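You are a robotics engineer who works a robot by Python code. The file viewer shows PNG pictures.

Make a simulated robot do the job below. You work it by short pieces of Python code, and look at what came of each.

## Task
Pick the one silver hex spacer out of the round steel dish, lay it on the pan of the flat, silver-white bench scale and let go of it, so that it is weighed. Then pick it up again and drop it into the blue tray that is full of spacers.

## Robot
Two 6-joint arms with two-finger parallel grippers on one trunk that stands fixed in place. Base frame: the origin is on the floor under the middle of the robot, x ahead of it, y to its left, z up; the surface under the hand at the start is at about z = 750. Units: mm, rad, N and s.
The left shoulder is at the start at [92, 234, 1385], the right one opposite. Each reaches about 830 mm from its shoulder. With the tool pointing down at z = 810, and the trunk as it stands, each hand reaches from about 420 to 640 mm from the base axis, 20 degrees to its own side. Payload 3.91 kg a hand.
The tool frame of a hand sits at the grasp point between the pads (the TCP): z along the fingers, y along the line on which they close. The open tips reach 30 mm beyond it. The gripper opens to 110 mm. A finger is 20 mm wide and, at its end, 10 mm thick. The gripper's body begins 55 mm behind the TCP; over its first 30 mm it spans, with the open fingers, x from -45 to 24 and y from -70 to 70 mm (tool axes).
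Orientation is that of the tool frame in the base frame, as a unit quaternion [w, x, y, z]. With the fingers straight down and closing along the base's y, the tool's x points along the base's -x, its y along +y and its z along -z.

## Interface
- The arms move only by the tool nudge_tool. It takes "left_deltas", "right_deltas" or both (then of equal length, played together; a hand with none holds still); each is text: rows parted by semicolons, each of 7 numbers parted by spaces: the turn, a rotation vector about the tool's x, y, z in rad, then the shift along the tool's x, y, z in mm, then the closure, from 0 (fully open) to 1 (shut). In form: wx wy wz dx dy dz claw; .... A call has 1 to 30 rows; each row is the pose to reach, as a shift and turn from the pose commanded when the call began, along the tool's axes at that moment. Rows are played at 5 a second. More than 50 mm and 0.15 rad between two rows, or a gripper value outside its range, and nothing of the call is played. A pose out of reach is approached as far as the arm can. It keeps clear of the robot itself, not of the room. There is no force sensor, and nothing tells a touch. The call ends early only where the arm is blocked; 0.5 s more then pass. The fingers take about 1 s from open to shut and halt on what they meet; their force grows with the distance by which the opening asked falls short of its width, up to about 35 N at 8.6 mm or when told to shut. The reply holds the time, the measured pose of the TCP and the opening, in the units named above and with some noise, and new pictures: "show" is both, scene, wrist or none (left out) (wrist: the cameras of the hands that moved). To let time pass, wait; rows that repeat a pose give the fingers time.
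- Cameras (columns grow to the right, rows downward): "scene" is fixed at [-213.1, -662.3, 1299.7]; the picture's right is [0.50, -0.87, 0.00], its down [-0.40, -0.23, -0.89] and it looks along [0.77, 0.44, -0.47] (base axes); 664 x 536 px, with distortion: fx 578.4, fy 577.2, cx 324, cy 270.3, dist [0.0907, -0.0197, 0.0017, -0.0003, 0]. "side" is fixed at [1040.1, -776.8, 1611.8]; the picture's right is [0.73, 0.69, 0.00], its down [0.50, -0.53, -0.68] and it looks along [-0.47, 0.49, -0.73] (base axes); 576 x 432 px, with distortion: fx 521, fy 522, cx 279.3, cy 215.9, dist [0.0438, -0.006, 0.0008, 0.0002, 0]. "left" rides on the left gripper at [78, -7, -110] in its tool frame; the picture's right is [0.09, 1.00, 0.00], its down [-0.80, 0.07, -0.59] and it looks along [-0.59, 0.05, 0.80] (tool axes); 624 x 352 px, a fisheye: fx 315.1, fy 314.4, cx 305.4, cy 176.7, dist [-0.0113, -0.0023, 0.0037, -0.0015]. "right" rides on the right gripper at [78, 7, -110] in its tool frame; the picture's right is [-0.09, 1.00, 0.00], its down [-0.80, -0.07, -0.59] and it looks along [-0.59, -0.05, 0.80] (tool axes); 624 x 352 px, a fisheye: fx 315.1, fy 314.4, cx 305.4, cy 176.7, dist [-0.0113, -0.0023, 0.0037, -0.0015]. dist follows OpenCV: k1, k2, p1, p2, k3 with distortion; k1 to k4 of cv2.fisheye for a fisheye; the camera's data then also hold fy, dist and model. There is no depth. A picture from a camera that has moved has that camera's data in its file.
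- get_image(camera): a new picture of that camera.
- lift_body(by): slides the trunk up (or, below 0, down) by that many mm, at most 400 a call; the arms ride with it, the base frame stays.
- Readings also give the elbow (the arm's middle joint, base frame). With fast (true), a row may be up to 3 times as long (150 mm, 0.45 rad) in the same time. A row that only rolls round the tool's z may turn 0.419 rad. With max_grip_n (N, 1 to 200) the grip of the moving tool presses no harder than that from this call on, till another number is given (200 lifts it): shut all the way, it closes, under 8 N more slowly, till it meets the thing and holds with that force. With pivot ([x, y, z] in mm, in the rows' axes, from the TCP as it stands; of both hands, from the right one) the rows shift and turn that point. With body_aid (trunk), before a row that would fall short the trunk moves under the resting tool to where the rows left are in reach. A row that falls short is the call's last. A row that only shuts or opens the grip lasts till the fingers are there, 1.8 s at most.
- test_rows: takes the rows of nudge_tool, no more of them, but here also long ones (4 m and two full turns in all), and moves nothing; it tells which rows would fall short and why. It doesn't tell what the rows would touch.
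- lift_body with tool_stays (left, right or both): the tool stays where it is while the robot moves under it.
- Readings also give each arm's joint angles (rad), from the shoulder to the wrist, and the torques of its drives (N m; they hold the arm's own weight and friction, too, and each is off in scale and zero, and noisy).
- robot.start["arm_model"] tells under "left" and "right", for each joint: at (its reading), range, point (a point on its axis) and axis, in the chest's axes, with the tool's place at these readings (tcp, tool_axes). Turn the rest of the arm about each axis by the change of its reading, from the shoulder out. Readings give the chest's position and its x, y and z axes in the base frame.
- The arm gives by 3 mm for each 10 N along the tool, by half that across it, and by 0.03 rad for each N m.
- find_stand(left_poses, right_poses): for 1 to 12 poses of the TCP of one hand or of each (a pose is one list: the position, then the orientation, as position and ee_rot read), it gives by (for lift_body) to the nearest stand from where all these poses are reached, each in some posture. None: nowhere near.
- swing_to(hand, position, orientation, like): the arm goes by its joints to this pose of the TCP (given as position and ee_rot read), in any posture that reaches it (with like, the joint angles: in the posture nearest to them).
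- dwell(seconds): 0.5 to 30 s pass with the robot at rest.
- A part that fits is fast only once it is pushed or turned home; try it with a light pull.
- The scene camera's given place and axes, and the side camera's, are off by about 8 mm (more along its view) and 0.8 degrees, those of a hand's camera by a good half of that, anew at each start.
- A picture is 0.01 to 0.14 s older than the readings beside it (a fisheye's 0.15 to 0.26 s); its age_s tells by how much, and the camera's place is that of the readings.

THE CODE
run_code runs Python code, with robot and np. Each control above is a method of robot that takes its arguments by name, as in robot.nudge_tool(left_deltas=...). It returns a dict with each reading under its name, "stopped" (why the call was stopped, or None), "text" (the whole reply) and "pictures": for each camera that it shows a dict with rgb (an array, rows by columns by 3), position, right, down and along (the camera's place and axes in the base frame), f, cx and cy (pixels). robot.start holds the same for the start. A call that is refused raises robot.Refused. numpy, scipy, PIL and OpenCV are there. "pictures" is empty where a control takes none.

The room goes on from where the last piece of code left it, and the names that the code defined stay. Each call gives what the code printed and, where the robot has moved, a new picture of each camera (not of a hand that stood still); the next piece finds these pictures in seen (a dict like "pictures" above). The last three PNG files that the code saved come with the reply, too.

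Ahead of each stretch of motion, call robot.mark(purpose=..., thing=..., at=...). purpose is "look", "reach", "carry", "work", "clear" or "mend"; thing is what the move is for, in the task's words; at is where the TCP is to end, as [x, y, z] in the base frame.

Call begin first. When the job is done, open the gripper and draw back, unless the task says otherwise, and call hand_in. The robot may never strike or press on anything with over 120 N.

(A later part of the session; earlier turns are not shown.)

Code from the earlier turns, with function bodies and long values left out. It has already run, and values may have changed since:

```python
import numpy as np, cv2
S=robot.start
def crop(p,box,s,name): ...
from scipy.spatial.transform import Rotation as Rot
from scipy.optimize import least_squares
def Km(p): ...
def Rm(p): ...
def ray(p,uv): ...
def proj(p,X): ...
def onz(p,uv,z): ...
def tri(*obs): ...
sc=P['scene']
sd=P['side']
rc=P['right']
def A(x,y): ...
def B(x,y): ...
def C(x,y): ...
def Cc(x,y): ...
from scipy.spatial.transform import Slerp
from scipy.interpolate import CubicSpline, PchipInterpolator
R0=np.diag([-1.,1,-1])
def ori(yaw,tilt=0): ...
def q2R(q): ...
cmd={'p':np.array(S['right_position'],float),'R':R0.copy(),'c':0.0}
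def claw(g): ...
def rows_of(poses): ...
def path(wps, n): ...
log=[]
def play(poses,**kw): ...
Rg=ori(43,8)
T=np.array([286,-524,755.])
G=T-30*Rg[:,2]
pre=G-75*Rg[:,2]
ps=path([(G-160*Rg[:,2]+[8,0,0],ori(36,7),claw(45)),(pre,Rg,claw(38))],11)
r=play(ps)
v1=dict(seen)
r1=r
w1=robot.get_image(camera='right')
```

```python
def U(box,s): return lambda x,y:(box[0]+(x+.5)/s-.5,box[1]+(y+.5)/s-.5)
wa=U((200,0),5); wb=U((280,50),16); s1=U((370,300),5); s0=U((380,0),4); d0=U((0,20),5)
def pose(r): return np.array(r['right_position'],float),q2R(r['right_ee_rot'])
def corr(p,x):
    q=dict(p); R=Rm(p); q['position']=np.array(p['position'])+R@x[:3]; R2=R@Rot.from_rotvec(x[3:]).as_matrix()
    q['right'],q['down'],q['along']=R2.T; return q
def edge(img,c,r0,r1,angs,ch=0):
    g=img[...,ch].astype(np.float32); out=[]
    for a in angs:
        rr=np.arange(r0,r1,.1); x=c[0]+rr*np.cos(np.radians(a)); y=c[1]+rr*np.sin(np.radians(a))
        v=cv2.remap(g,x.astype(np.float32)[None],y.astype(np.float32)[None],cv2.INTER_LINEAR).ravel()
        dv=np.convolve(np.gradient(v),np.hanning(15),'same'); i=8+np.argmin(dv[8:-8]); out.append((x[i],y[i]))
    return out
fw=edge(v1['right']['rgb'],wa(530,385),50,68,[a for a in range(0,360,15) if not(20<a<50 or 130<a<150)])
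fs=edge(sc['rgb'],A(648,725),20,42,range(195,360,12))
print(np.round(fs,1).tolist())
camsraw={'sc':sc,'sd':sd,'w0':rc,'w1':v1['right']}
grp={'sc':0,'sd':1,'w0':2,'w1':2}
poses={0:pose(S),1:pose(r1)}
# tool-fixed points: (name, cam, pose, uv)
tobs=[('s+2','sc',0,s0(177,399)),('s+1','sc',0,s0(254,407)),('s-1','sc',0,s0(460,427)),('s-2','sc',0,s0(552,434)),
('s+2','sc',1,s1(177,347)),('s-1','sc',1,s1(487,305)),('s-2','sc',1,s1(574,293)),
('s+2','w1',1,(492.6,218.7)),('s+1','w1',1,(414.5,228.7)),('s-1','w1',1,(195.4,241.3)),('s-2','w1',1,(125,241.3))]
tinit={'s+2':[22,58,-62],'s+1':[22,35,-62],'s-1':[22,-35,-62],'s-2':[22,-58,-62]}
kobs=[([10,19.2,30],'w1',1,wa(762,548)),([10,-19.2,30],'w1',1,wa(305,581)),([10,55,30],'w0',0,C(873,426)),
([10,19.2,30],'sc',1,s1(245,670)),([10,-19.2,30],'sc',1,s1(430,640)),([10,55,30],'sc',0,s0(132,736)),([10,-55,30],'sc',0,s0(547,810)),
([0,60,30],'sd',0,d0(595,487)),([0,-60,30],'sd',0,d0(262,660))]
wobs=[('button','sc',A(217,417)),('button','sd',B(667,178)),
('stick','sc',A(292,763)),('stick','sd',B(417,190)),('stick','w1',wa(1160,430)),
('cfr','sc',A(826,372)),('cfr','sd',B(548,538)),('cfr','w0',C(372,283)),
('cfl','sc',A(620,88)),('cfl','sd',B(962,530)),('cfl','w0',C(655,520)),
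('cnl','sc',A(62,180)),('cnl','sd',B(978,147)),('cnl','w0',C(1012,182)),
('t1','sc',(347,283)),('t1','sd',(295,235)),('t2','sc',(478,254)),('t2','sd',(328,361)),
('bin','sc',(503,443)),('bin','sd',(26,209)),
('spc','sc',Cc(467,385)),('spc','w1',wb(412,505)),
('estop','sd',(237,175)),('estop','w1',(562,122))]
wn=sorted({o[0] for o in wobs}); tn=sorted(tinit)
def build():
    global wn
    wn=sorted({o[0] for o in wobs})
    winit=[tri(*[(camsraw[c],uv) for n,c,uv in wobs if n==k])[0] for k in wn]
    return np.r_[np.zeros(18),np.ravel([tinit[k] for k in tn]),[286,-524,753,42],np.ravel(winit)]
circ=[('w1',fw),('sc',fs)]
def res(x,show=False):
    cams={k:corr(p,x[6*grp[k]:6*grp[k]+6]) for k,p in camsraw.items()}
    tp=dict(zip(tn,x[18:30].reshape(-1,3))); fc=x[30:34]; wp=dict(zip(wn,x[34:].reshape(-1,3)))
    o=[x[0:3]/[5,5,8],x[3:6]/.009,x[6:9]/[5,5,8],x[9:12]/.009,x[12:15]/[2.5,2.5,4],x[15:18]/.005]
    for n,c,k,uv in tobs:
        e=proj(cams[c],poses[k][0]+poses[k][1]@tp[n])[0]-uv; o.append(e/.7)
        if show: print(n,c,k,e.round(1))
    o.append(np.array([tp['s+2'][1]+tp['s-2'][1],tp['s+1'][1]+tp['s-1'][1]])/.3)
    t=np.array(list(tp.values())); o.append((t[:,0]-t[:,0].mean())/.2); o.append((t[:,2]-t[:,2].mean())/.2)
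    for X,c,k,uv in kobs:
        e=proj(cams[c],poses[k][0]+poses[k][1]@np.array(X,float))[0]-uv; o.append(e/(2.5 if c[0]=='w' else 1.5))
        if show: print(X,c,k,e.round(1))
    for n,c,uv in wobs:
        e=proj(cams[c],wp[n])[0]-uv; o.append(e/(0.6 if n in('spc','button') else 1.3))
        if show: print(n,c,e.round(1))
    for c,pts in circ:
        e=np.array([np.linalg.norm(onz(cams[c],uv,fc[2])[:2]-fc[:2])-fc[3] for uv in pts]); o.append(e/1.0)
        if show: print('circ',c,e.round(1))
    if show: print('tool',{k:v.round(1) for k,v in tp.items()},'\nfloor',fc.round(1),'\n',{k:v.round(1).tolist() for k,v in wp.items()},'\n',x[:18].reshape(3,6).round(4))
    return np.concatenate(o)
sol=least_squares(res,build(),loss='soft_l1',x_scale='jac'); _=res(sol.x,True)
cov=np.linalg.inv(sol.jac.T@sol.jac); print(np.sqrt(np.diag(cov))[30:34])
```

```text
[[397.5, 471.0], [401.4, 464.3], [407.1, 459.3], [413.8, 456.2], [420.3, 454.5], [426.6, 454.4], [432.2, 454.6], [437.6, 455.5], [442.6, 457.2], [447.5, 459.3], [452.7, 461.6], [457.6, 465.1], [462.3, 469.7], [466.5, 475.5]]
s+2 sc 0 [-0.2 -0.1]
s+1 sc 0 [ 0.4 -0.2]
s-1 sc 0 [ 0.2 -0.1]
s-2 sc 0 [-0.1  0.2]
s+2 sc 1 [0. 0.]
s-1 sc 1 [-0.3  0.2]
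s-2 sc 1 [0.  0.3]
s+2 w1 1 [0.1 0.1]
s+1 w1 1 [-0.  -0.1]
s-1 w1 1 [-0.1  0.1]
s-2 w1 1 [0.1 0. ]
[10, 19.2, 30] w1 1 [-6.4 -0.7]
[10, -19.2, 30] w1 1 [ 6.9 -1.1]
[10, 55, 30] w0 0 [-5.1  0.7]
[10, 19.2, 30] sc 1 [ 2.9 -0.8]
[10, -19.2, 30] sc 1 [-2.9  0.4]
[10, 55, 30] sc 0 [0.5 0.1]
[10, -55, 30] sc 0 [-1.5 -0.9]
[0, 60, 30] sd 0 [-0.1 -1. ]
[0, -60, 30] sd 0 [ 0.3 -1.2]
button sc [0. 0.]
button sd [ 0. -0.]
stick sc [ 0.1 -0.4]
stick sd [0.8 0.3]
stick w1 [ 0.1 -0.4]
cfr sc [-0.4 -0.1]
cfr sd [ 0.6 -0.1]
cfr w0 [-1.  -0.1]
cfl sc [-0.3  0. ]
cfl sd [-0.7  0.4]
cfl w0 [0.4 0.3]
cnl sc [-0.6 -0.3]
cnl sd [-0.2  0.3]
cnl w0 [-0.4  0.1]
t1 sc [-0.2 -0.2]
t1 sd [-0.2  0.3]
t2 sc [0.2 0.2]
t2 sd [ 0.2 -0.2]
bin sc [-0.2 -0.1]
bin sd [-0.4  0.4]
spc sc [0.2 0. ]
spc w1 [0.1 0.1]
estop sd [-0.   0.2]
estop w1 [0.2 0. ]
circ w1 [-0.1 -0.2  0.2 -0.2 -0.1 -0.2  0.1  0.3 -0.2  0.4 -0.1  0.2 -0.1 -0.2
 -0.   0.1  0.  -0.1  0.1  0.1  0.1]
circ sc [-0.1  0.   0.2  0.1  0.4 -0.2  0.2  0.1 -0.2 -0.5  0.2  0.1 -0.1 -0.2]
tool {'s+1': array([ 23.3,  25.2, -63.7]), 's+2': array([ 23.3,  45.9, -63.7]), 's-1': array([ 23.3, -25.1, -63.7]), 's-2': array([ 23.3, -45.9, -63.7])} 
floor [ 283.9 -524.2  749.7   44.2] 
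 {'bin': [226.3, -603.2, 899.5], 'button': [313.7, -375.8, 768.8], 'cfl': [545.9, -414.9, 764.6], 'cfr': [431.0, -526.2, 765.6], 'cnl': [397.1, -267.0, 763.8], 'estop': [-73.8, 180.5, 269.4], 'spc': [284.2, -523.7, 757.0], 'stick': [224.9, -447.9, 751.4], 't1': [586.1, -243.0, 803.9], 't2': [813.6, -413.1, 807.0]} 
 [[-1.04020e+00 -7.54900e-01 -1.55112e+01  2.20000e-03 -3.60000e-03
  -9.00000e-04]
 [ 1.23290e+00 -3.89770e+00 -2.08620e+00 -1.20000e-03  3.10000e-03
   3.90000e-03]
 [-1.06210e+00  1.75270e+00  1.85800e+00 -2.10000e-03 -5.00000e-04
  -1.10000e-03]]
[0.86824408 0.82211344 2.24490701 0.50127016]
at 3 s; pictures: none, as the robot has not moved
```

```python
k0=list(kobs)
for off in (2,3):
    kobs=[([X[0],X[1]+np.sign(X[1])*(off if c!='sd' else 1),X[2]],c,k,uv) for X,c,k,uv in k0]
    sol=least_squares(res,build(),loss='soft_l1',x_scale='jac'); print(off,sol.cost,sol.x[30:34].round(1),dict(zip(wn,sol.x[34:].reshape(-1,3).round(1).tolist())),sol.x[:18].round(3))
_=res(sol.x,True)
xw=sol.x[12:18]; xs=sol.x[0:6]; xd=sol.x[6:12]
cw=corr(v1['right'],xw)
for z in (755,757):
    a=onz(cw,wb(395,325),z);b=onz(cw,wb(438,690),z);s_=onz(cw,wb(388,230),z)
    print(a.round(1),b.round(1),np.degrees(np.arctan2(*(b-a)[1::-1])),np.linalg.norm(a-b),np.linalg.norm(a-s_),np.linalg.norm(onz(cw,wb(290,510),z)-onz(cw,wb(538,490),z)))
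for i in range(5):
    g=robot.get_image(camera='right'); print(g['pictures']['right']['position'],[ (k,g[k]) for k in g if k.startswith('right_p')])
```

```text
2 7.8813873476553375 [ 283.8 -524.2  749.9   44.2] {'bin': [226.3, -603.3, 899.6], 'button': [313.7, -375.7, 768.8], 'cfl': [546.0, -414.8, 764.7], 'cfr': [431.0, -526.2, 765.6], 'cnl': [397.0, -266.9, 763.9], 'estop': [-74.2, 181.1, 269.4], 'spc': [284.2, -523.7, 757.2], 'stick': [224.8, -447.9, 751.5], 't1': [586.2, -242.8, 804.0], 't2': [813.9, -412.9, 807.2]} [-9.2800e-01 -5.7400e-01 -1.5944e+01  3.0000e-03 -4.0000e-03 -1.0000e-03
  1.3640e+00 -3.7470e+00 -2.8310e+00 -1.0000e-03  3.0000e-03  4.0000e-03
 -1.0840e+00  1.7710e+00  1.5610e+00 -2.0000e-03 -0.0000e+00 -1.0000e-03]
3 6.952542873252655 [ 283.7 -524.2  750.1   44.2] {'bin': [226.3, -603.4, 899.7], 'button': [313.6, -375.7, 769.0], 'cfl': [546.0, -414.7, 764.9], 'cfr': [431.0, -526.1, 765.8], 'cnl': [396.9, -266.8, 764.2], 'estop': [-74.3, 181.0, 270.1], 'spc': [284.1, -523.7, 757.4], 'stick': [224.7, -447.9, 751.7], 't1': [586.1, -242.8, 804.3], 't2': [813.8, -412.8, 807.5]} [-8.9200e-01 -5.6500e-01 -1.6274e+01  3.0000e-03 -4.0000e-03 -1.0000e-03
  1.4270e+00 -3.6750e+00 -2.6860e+00 -1.0000e-03  3.0000e-03  3.0000e-03
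 -1.1030e+00  1.8190e+00  1.2160e+00 -2.0000e-03 -0.0000e+00 -1.0000e-03]
s+2 sc 0 [-0.3 -0.1]
s+1 sc 0 [ 0.3 -0.1]
s-1 sc 0 [ 0.2 -0.1]
s-2 sc 0 [-0.2  0.2]
s+2 sc 1 [ 0.  -0.1]
s-1 sc 1 [-0.2  0.1]
s-2 sc 1 [0.1 0.2]
s+2 w1 1 [0. 0.]
s+1 w1 1 [-0.  -0.1]
s-1 w1 1 [-0.1  0.1]
s-2 w1 1 [0.1 0. ]
[10, np.float64(22.2), 30] w1 1 [-0.5 -1. ]
[10, np.float64(-22.2), 30] w1 1 [ 1.1 -0.4]
[10, np.int64(58), 30] w0 0 [-0.   0.6]
[10, np.float64(22.2), 30] sc 1 [ 0.4 -0.3]
[10, np.float64(-22.2), 30] sc 1 [-0.5  0.2]
[10, np.int64(58), 30] sc 0 [-2.  0.]
[10, np.int64(-58), 30] sc 0 [1.4 0. ]
[0, np.int64(61), 30] sd 0 [ 0.5 -1.1]
[0, np.int64(-61), 30] sd 0 [-0.2 -0.8]
button sc [0. 0.]
button sd [ 0. -0.]
stick sc [ 0.  -0.4]
stick sd [0.7 0.2]
stick w1 [ 0.1 -0.4]
cfr sc [-0.4 -0. ]
cfr sd [ 0.6 -0.1]
cfr w0 [-1.1  0. ]
cfl sc [-0.3  0.1]
cfl sd [-0.7  0.4]
cfl w0 [0.4 0.4]
cnl sc [-0.6 -0.3]
cnl sd [-0.2  0.3]
cnl w0 [-0.5  0.1]
t1 sc [-0.2 -0.2]
t1 sd [-0.1  0.3]
t2 sc [0.3 0.2]
t2 sd [ 0.2 -0.3]
bin sc [-0.3 -0.1]
bin sd [-0.4  0.4]
spc sc [0.2 0. ]
spc w1 [0.1 0.1]
estop sd [-0.   0.2]
estop w1 [0.2 0. ]
circ w1 [-0.  -0.2  0.2 -0.2 -0.1 -0.2  0.1  0.3 -0.2  0.4 -0.1  0.2 -0.1 -0.2
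 -0.   0.1  0.  -0.1  0.1  0.1  0.1]
circ sc [-0.2 -0.   0.1  0.   0.4 -0.2  0.2  0.1 -0.2 -0.5  0.2  0.1 -0.1 -0.2]
tool {'s+1': array([ 23.5,  25.2, -64.2]), 's+2': array([ 23.5,  45.9, -64.2]), 's-1': array([ 23.5, -25.2, -64.1]), 's-2': array([ 23.5, -46. , -64.2])} 
floor [ 283.7 -524.2  750.1   44.2] 
 {'bin': [226.3, -603.4, 899.7], 'button': [313.6, -375.7, 769.0], 'cfl': [546.0, -414.7, 764.9], 'cfr': [431.0, -526.1, 765.8], 'cnl': [396.9, -266.8, 764.2], 'estop': [-74.3, 181.0, 270.1], 'spc': [284.1, -523.7, 757.4], 'stick': [224.7, -447.9, 751.7], 't1': [586.1, -242.8, 804.3], 't2': [813.8, -412.8, 807.5]} 
 [[-8.92100e-01 -5.64800e-01 -1.62738e+01  2.80000e-03 -4.00000e-03
  -1.30000e-03]
 [ 1.42720e+00 -3.67500e+00 -2.68640e+00 -6.00000e-04  3.10000e-03
   3.30000e-03]
 [-1.10340e+00  1.81920e+00  1.21560e+00 -2.40000e-03 -1.00000e-04
  -1.00000e-03]]
[ 278.4 -529.2  755. ] [ 290.6 -517.3  755. ] 44.56220240294625 17.032960510265816 4.3483485741634285 11.088223813684872
[ 278.1 -529.4  757. ] [ 290.2 -517.6  757. ] 44.56220240294603 16.880544659172333 4.309438294979594 10.989003183856092
[ 246.4 -550.6  978.7] []
[ 246.4 -550.6  978.7] []
[ 246.4 -550.6  978.7] []
[ 246.4 -550.6  978.7] []
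[ 246.4 -550.6  978.7] []
at 3 s; pictures: none, as the robot has not moved
```

```python
Rg=ori(44,8); T=np.array([284.3,-523.4,753.8]); bias=np.array([1.6,-0.6,0.5])
G=T-30*Rg[:,2]+bias
robot.mark(purpose='reach',thing='silver hex spacer in the steel dish',at=[float(x) for x in G.round(0)])
r2=play(path([(G,Rg,claw(32))],6),max_grip_n=15)
v2={k:robot.get_image(camera=k)['pictures'][k] for k in ('right','scene','side')}
crop(v2['right'],(240,60,380,190),8,'a.png')
crop(v2['scene'],(370,340,540,520),6,'b.png')
p,R=pose(r2); print('tip',p+30*R[:,2])
```

```text
stopped None t 6.2 pos [286.6, -520.1, 785.6] cmd [ 288.9 -521.1  784. ] rot err [-0.005  0.001 -0.003] gap 31.5
joints [-0.155, 0.613, 0.0, 1.302, 0.538, -1.286, -0.935] tq [2.77, 9.04, 0.08, 3.7, -0.2, -0.11, 0.06] elbow [44.8, -435.9, 1093.1] chest [4.7, -2.3, 1379.9]
tip [ 283.47887821 -522.91743923  755.89611751]
at 6 s; pictures: scene, right, side, a.png, b.png
```

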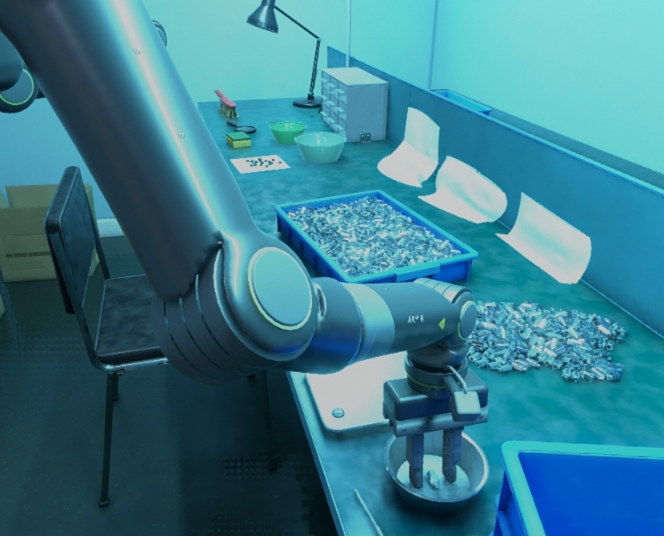

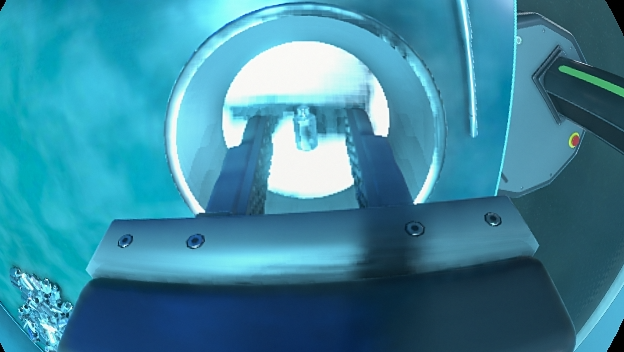

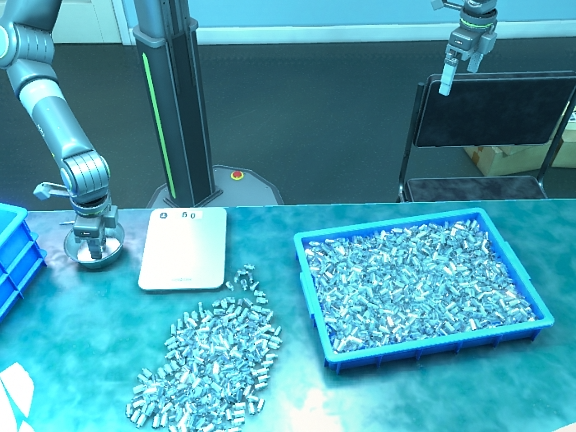

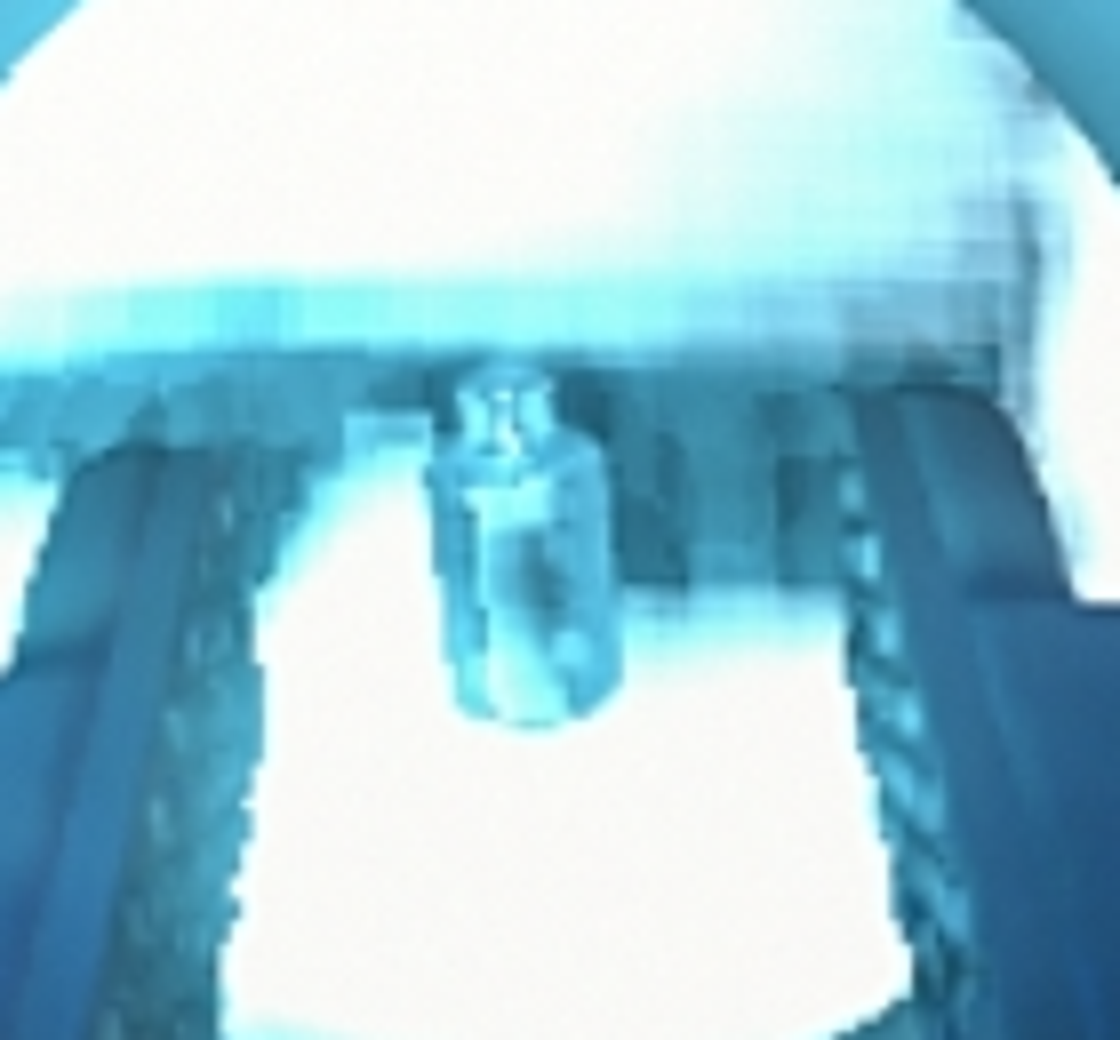

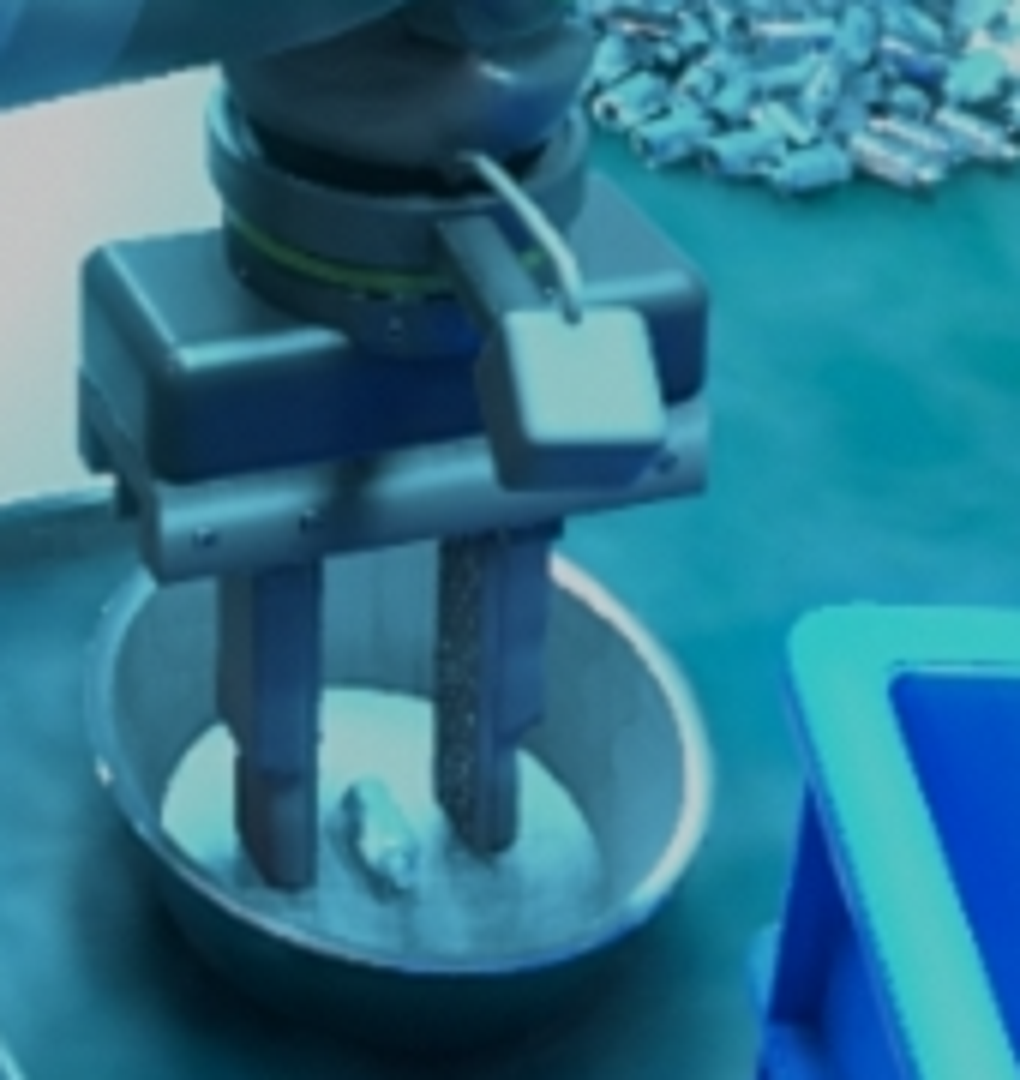

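```python
w2=U((240,60),8); s2=U((370,340),6)
camsraw['w2']=v2['right']; grp['w2']=2; poses[2]=pose(r2)
fw2=edge(v2['right']['rgb'],(305.5,120),70,92,[78,84,90,96,102,108,170,176,195,205,215,225,235,245,255,265,275,285,295,305,315,345,355,5])
circ=[('w1',fw),('sc',fs),('w2',fw2)]
tobs+=[('s+2','sc',2,s2(203,537)),('s+1','sc',2,s2(308,519)),('s-2','sc',2,s2(666,462))]
wobs+=[('spc','w2',w2(526,578)),('stick','w2',(474.5,136)),('estop','w2',(574,140.5))]
sol=least_squares(res,build(),loss='soft_l1',x_scale='jac'); _=res(sol.x,True)
cov=np.linalg.inv(sol.jac.T@sol.jac); print(np.sqrt(np.diag(cov))[30:34])
print(v2['right']['position'],pose(r2)[0]+pose(r2)[1]@[78,7,-110], v1['right']['position'],pose(r1)[0]+pose(r1)[1]@[78,7,-110])
def fk(r,h='right'):
    m=S['arm_model'][h]; q=np.array(r[h+'_joint angles'])-m['at']; Rr=np.eye(3); t=np.zeros(3)
    for a,pt,dq in zip(m['axis'],m['point'],q):
        Rj=Rot.from_rotvec(np.array(a)*dq).as_matrix(); pt=np.array(pt); t=t+Rr@(pt-Rj@pt); Rr=Rr@Rj
    return np.array(r['chest position'])+np.array(r['chest axes']).T@(Rr@m['tcp']+t)
for rr in (S,r1,r2): print(fk(rr).round(1),rr['right_position'])
```

```text
s+2 sc 0 [-0.5 -0.1]
s+1 sc 0 [ 0.2 -0.2]
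s-1 sc 0 [ 0.3 -0.1]
s-2 sc 0 [0.1 0.3]
s+2 sc 1 [-0.5  0.2]
s-1 sc 1 [-0.4  0.4]
s-2 sc 1 [-0.   0.4]
s+2 w1 1 [-0.  0.]
s+1 w1 1 [ 0.  -0.2]
s-1 w1 1 [-0.1  0.1]
s-2 w1 1 [ 0.1 -0.1]
s+2 sc 2 [ 0.5 -0.5]
s+1 sc 2 [ 0.5 -0.5]
s-2 sc 2 [-0.2 -0.8]
[10, np.float64(22.2), 30] w1 1 [-0.5 -0.8]
[10, np.float64(-22.2), 30] w1 1 [ 1.  -0.2]
[10, np.int64(58), 30] w0 0 [0.1 0.8]
[10, np.float64(22.2), 30] sc 1 [ 0.2 -0.2]
[10, np.float64(-22.2), 30] sc 1 [-0.7  0.3]
[10, np.int64(58), 30] sc 0 [-2.1 -0.1]
[10, np.int64(-58), 30] sc 0 [ 1.4 -0. ]
[0, np.int64(61), 30] sd 0 [ 0.6 -1. ]
[0, np.int64(-61), 30] sd 0 [-0.1 -0.6]
button sc [0. 0.]
button sd [ 0. -0.]
stick sc [-0.1 -0.3]
stick sd [0.4 0. ]
stick w1 [ 0.7 -1.1]
cfr sc [-0.5  0. ]
cfr sd [ 0.5 -0.2]
cfr w0 [-1.2  0.1]
cfl sc [-0.3  0.1]
cfl sd [-0.7  0.3]
cfl w0 [0.3 0.5]
cnl sc [-0.7 -0.3]
cnl sd [-0.2  0.3]
cnl w0 [-0.6  0.2]
t1 sc [-0.2 -0.2]
t1 sd [-0.2  0.3]
t2 sc [0.3 0.2]
t2 sd [ 0.2 -0.3]
bin sc [-0.3 -0.1]
bin sd [-0.5  0.4]
spc sc [0.2 0.2]
spc w1 [ 0.1 -0.2]
estop sd [0.1 0.4]
estop w1 [-0.1 -0. ]
spc w2 [-0.   0.2]
stick w2 [-0.6  0.3]
estop w2 [0.5 0. ]
circ w1 [-0.  -0.1  0.3 -0.   0.  -0.1  0.1  0.2 -0.3  0.2 -0.4 -0.2 -0.5 -0.5
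 -0.4 -0.2 -0.3 -0.4 -0.1 -0.   0. ]
circ sc [-0.1  0.1  0.3  0.2  0.5 -0.2  0.2  0.2 -0.2 -0.5  0.3  0.1 -0.1 -0.3]
circ w2 [-0.1 -0.2  0.2 -0.3 -0.8 -0.2  0.4  0.3  0.2  0.3  0.3  0.3  0.2  0.
  0.1  0.3  0.4  0.   0.2  0.1  0.1  0.1  0.2 -0.2]
tool {'s+1': array([ 23.2,  25.3, -63.9]), 's+2': array([ 23.2,  46.1, -63.9]), 's-1': array([ 23.2, -25.2, -63.9]), 's-2': array([ 23.2, -46.1, -63.9])} 
floor [ 283.4 -524.7  750.6   44.2] 
 {'bin': [226.3, -603.5, 900.4], 'button': [313.2, -376.2, 769.3], 'cfl': [545.1, -415.0, 764.9], 'cfr': [430.2, -526.3, 766.2], 'cnl': [396.3, -267.3, 764.2], 'estop': [-74.6, 179.7, 268.5], 'spc': [283.7, -524.1, 757.8], 'stick': [223.9, -448.6, 752.7], 't1': [585.2, -243.2, 803.9], 't2': [812.7, -412.9, 806.9]} 
 [[ 3.81000e-02 -1.80680e+00 -1.53155e+01  9.00000e-04 -4.90000e-03
  -1.60000e-03]
 [ 1.42210e+00 -4.31100e+00 -1.53280e+00 -1.20000e-03  2.30000e-03
   4.20000e-03]
 [-1.03510e+00  2.02140e+00  1.40490e+00 -2.00000e-04 -6.00000e-04
  -1.20000e-03]]
[0.74692622 0.68958079 1.79395314 0.42465202]
[ 238.1 -558.4  906.2] [ 237.79981628 -558.59033205  905.47508668] [ 246.4 -550.6  978.7] [ 245.18053008 -551.14336138  978.09573164]
[ 359.9 -498.  1128.1] [363.9, -499.8, 1125.4]
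[ 292.4 -512.1  861. ] [294.6, -513.2, 858.3]
[ 284.2 -520.4  788.3] [286.6, -520.1, 785.6]
at 6 s; pictures: none, as the robot has not moved
```

```python
G2=cmd['p']+[0.4,-0.4,-2.6]
robot.mark(purpose='reach',thing='silver hex spacer in the steel dish',at=[float(x) for x in G2.round(0)])
r3=play([(G2,Rg,claw(24)),(G2,Rg,1.0)],max_grip_n=15)
v3={k:robot.get_image(camera=k)['pictures'][k] for k in ('right','scene','side')}
crop(v3['right'],(240,60,380,190),8,'a.png')
crop(v3['scene'],(370,340,540,520),6,'b.png')
p,R=pose(r3); print('tip',p+30*R[:,2])
```

```text
stopped None t 7.9 pos [288.1, -522.0, 784.3] cmd [ 289.3 -521.5  781.4] rot err [-0.005  0.001 -0.005] gap 10.9
joints [-0.152, 0.611, 0.0, 1.295, 0.538, -1.283, -0.941] tq [2.01, 8.66, -0.2, 2.69, -0.39, -0.11, 0.12] elbow [46.2, -438.0, 1093.2] chest [4.2, -1.2, 1379.1]
tip [ 284.98266186 -524.81928318  754.59589514]
at 8 s; pictures: scene, right, side, a.png, b.png
```

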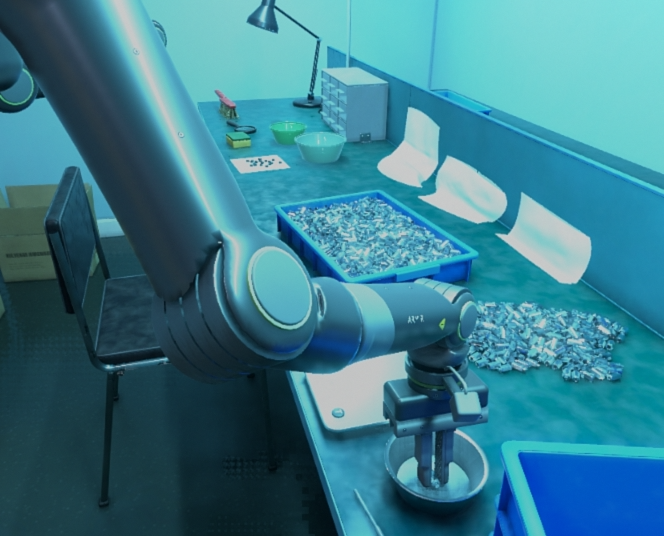

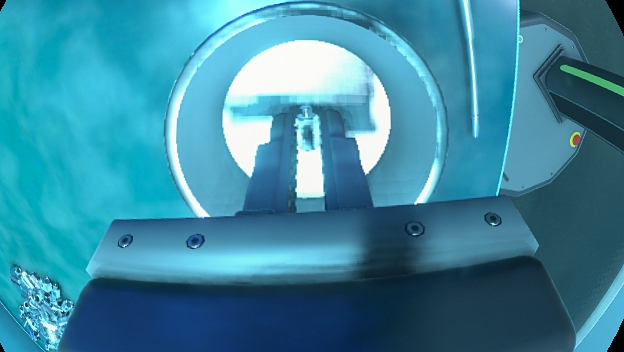

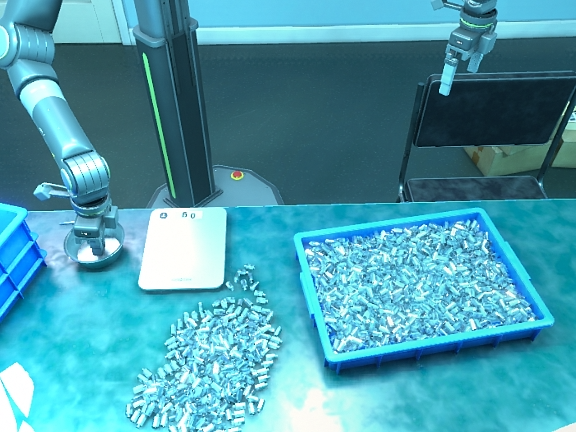

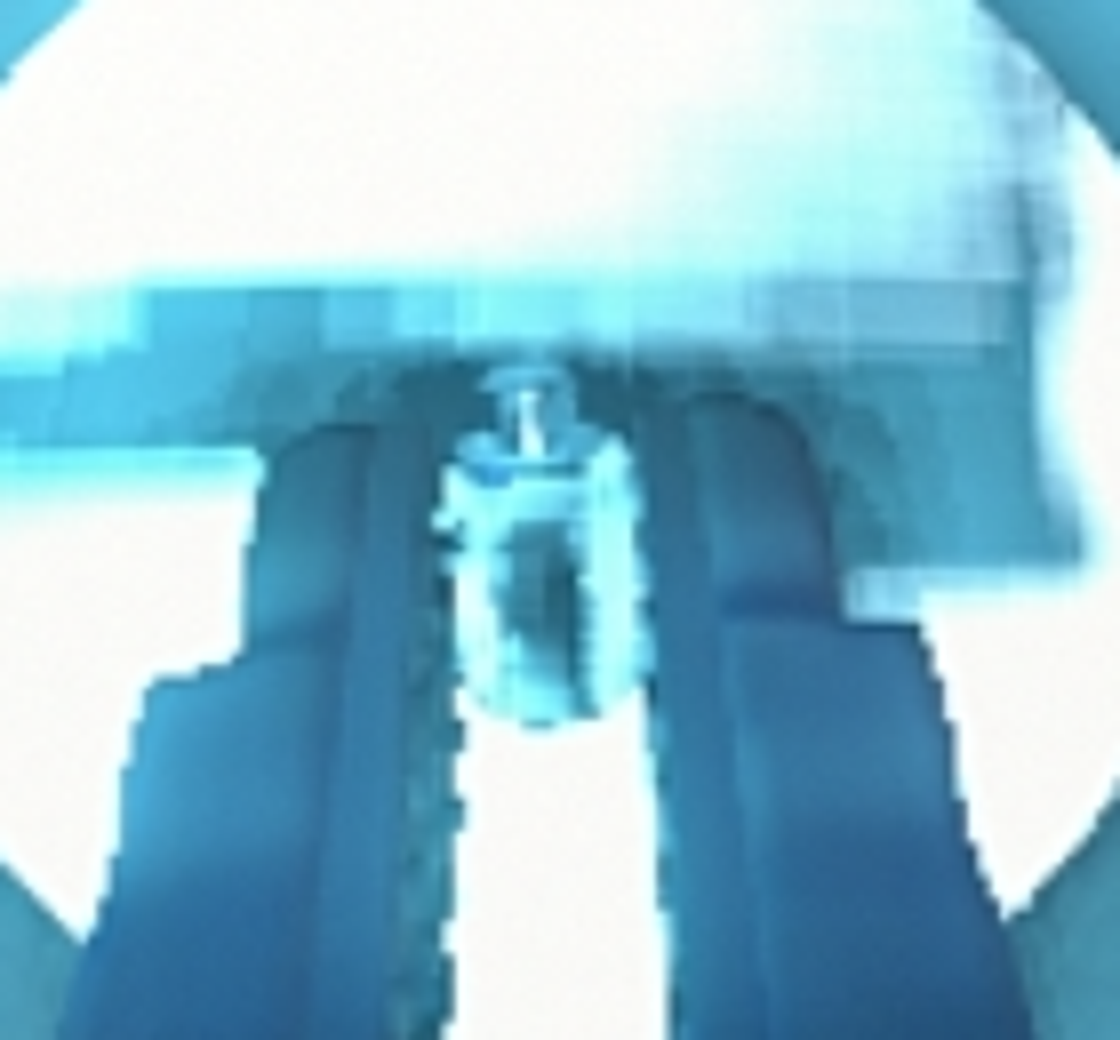

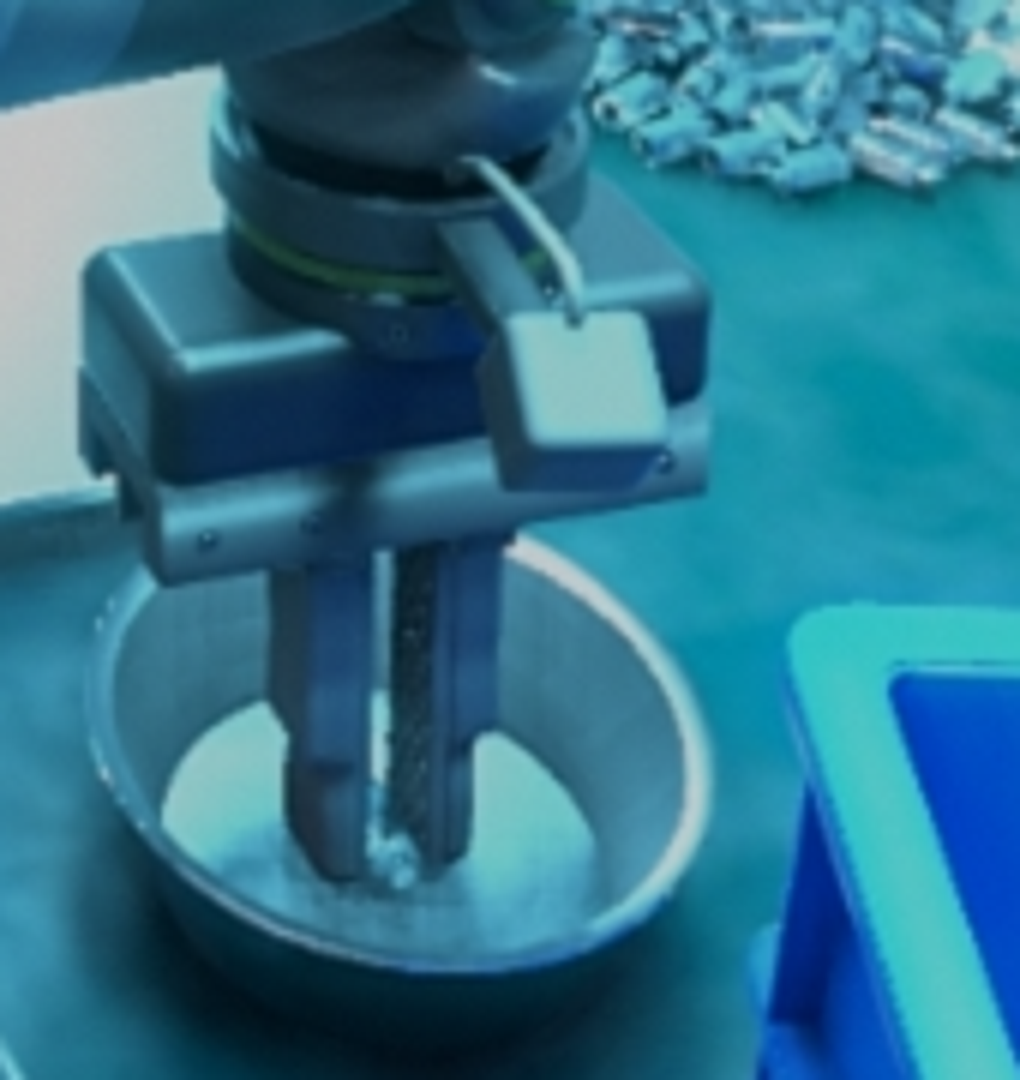

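```python
Tp=np.array([418,-402,768.5])
Gp=Tp+[0,0,1.4]-30*Rg[:,2]+[1.6,-0.6,0]
print(Gp)
p0=cmd['p'].copy()
robot.mark(purpose='carry',thing='silver hex spacer to the pan of the scale',at=[float(x) for x in Gp.round(0)])
ps=path([(p0+[3,3,45],Rg,1.),(p0+[35,33,76],Rg,1.),(Gp+[-30,-28,52],Rg,1.),(Gp+[0,0,20],Rg,1.)],13)
for p,_,_ in ps: print((p+30*Rg[:,2]).round(0),end=' ')
r4=play(ps)
v4={k:robot.get_image(camera=k)['pictures'][k] for k in ('right','scene','side')}
crop(v4['right'],(100,0,560,230),2.6,'a.png')
crop(v4['scene'],(280,280,500,450),5,'b.png')
crop(v4['side'],(110,150,260,310),6,'c.png')
```

```text
[ 422.60338252 -399.69966721  799.60804206]
[ 286. -524.  762.] [ 287. -524.  777.] [ 289. -522.  793.] [ 295. -516.  810.] [ 311. -501.  824.] [ 328. -485.  828.] [ 347. -469.  827.] [ 366. -452.  825.] [ 383. -437.  823.] [ 397. -424.  819.] [ 407. -414.  808.] [ 415. -407.  797.] [ 420. -403.  790.] stopped None t 10.8 pos [421.2, -397.7, 821.0] cmd [ 422.6 -399.7  819.6] rot err [-0.005  0.003 -0.005] gap 10.9
joints [0.141, 0.36, 0.0, 1.319, 0.258, -1.569, -0.822] tq [7.6, 5.95, -0.02, 5.05, -0.21, -0.12, 0.09] elbow [151.2, -357.8, 1060.3] chest [6.8, -1.4, 1379.0]
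at 11 s; pictures: scene, right, side, a.png, b.png, c.png
```

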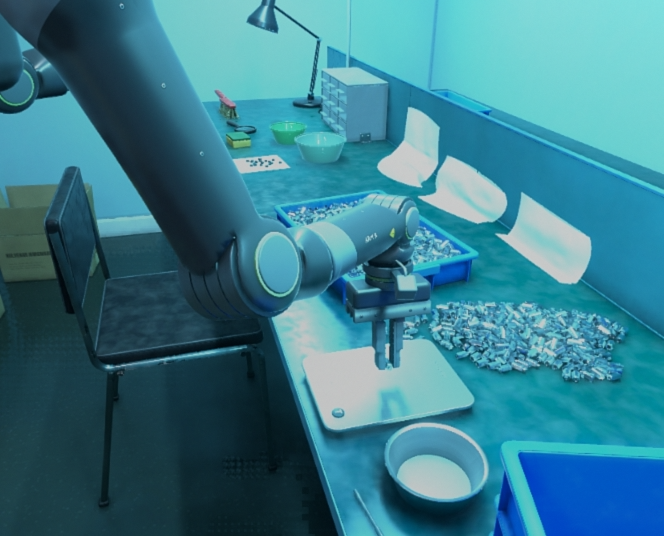

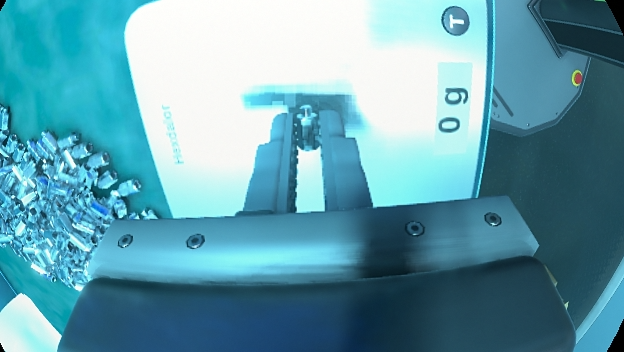

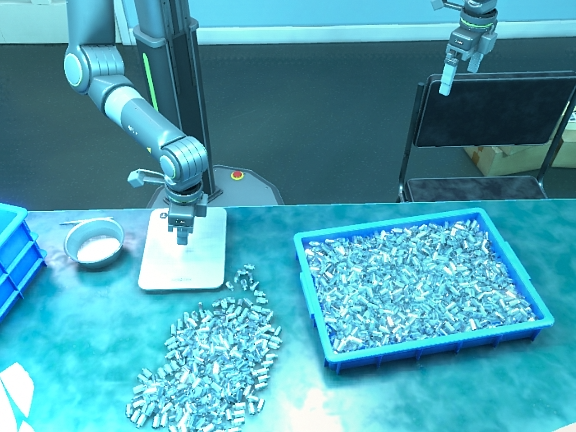

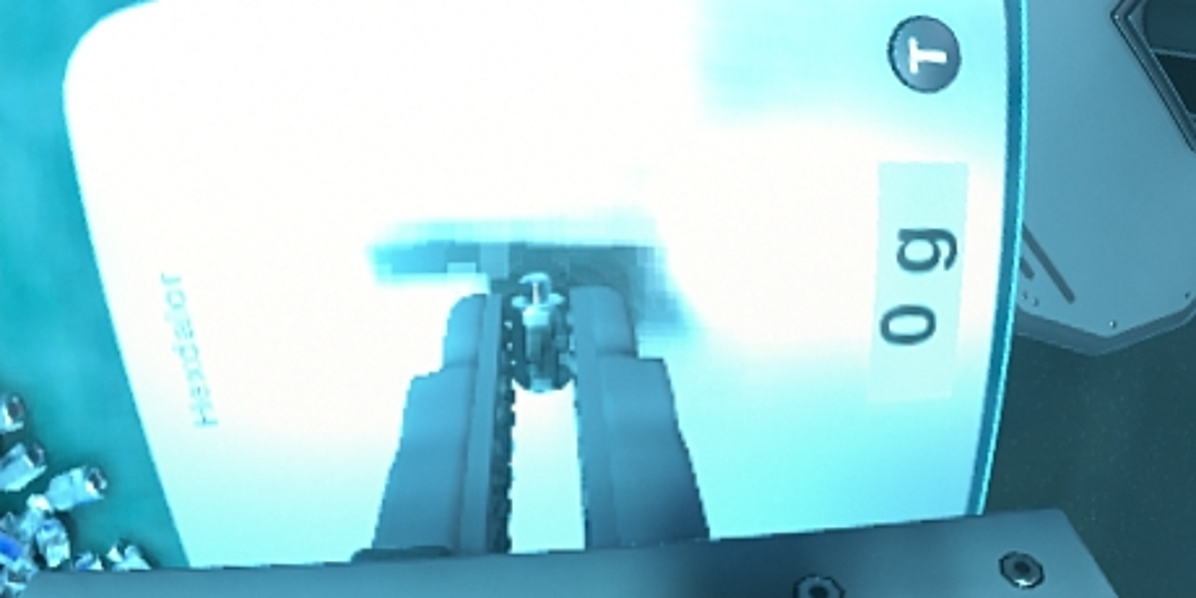

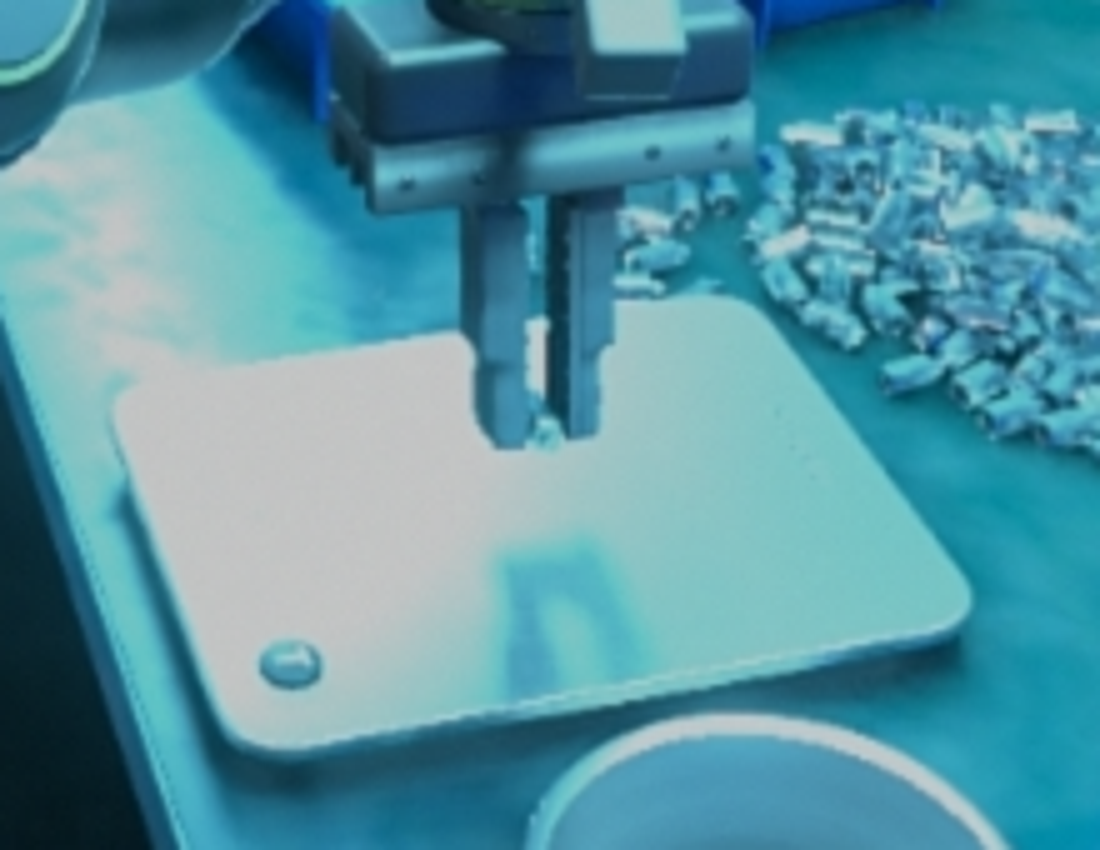

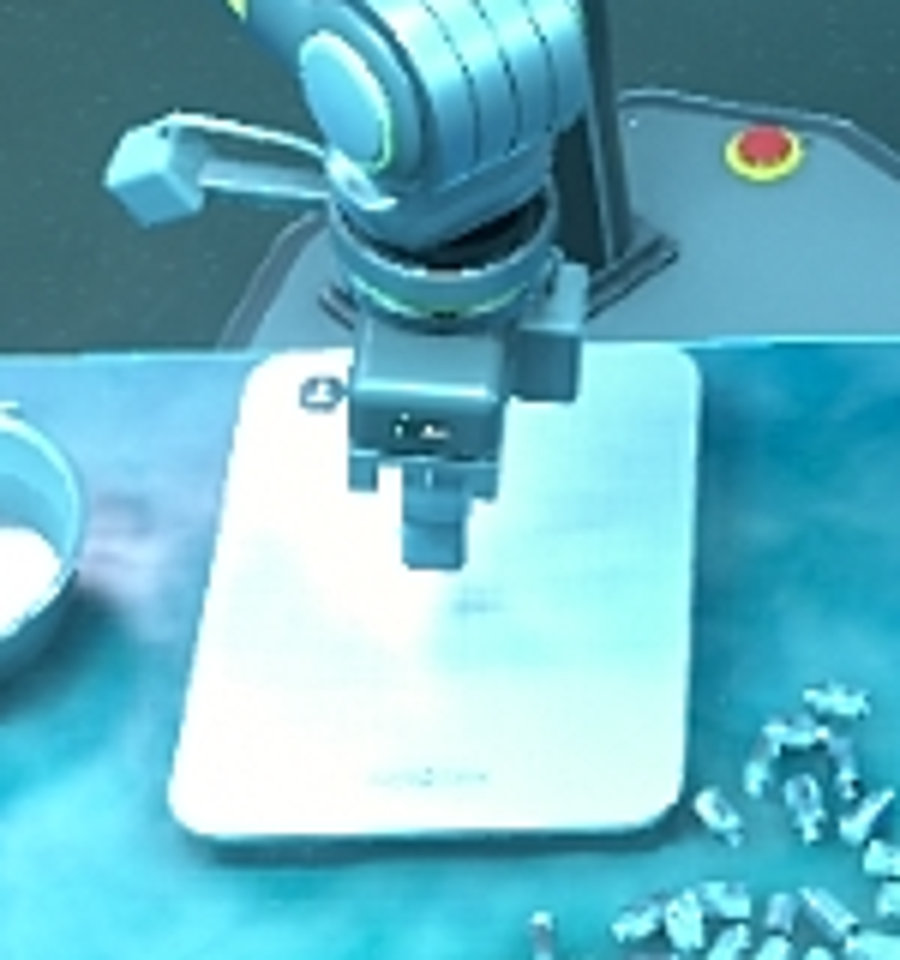

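```python
w4=U((100,0),2.6); s4=U((280,280),5)
camsraw['w4']=v4['right']; grp['w4']=2; poses[4]=pose(r4)
tobs+=[('s+2','sc',4,s4(406,183)),('s-1','sc',4,s4(653,152)),('s-2','sc',4,s4(724,145))]
wobs+=[('button','w4',w4(925,54)),('estop','w4',(577,78)),('zero','w4',w4(908,325)),('zero','w0',C(872,95)),('zero','sd',B(815,180)),
('g','w4',w4(925,250)),('g','w0',C(845,55)),('g','sd',B(773,173)),('logo','w4',w4(190,350)),('logo','sd',B(765,497)),('cfr','w4',w4(82,32))]
sol=least_squares(res,build(),loss='soft_l1',x_scale='jac')
print(dict(zip(wn,sol.x[34:].reshape(-1,3).round(1).tolist())),sol.x[30:34].round(1))
cov=np.linalg.inv(sol.jac.T@sol.jac); print(dict(zip(wn,np.sqrt(np.diag(cov))[34:].reshape(-1,3)[:,2].round(1))))
```

```text
{'bin': [226.9, -603.2, 899.3], 'button': [316.2, -374.8, 767.4], 'cfl': [547.1, -415.0, 764.0], 'cfr': [430.0, -526.0, 764.5], 'cnl': [397.9, -266.8, 763.3], 'estop': [-76.3, 186.9, 260.2], 'g': [347.9, -341.4, 766.6], 'logo': [478.8, -459.1, 766.0], 'spc': [283.9, -524.0, 757.9], 'stick': [224.2, -448.2, 752.3], 't1': [588.3, -242.8, 803.5], 't2': [816.0, -413.6, 806.8], 'zero': [363.3, -330.1, 765.8]} [ 283.5 -524.6  750.9   44.2]
{'bin': np.float64(2.3), 'button': np.float64(1.4), 'cfl': np.float64(3.1), 'cfr': np.float64(2.6), 'cnl': np.float64(3.0), 'estop': np.float64(12.9), 'g': np.float64(4.8), 'logo': np.float64(3.2), 'spc': np.float64(1.9), 'stick': np.float64(2.1), 't1': np.float64(3.2), 't2': np.float64(3.8), 'zero': np.float64(4.5)}
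at 11 s; pictures: none, as the robot has not moved
```

```python
Gp=np.array([422.6,-399.7,798.3])
r5=play(path([(Gp,Rg,1.)],4))
v5={k:robot.get_image(camera=k)['pictures'][k] for k in ('right','scene','side')}
crop(v5['right'],(200,0,520,200),3.6,'a.png')
crop(v5['scene'],(350,330,430,410),12,'b.png')
```

```text
stopped None t 11.9 pos [420.6, -399.5, 800.9] cmd [ 422.6 -399.7  798.3] rot err [-0.005  0.003 -0.005] gap 10.9
joints [0.152, 0.347, 0.0, 1.237, 0.246, -1.499, -0.836] tq [7.6, 5.23, -0.08, 4.83, -0.29, -0.17, 0.07] elbow [153.0, -355.3, 1056.6] chest [6.8, -1.5, 1379.0]
at 12 s; pictures: scene, right, side, a.png, b.png
```

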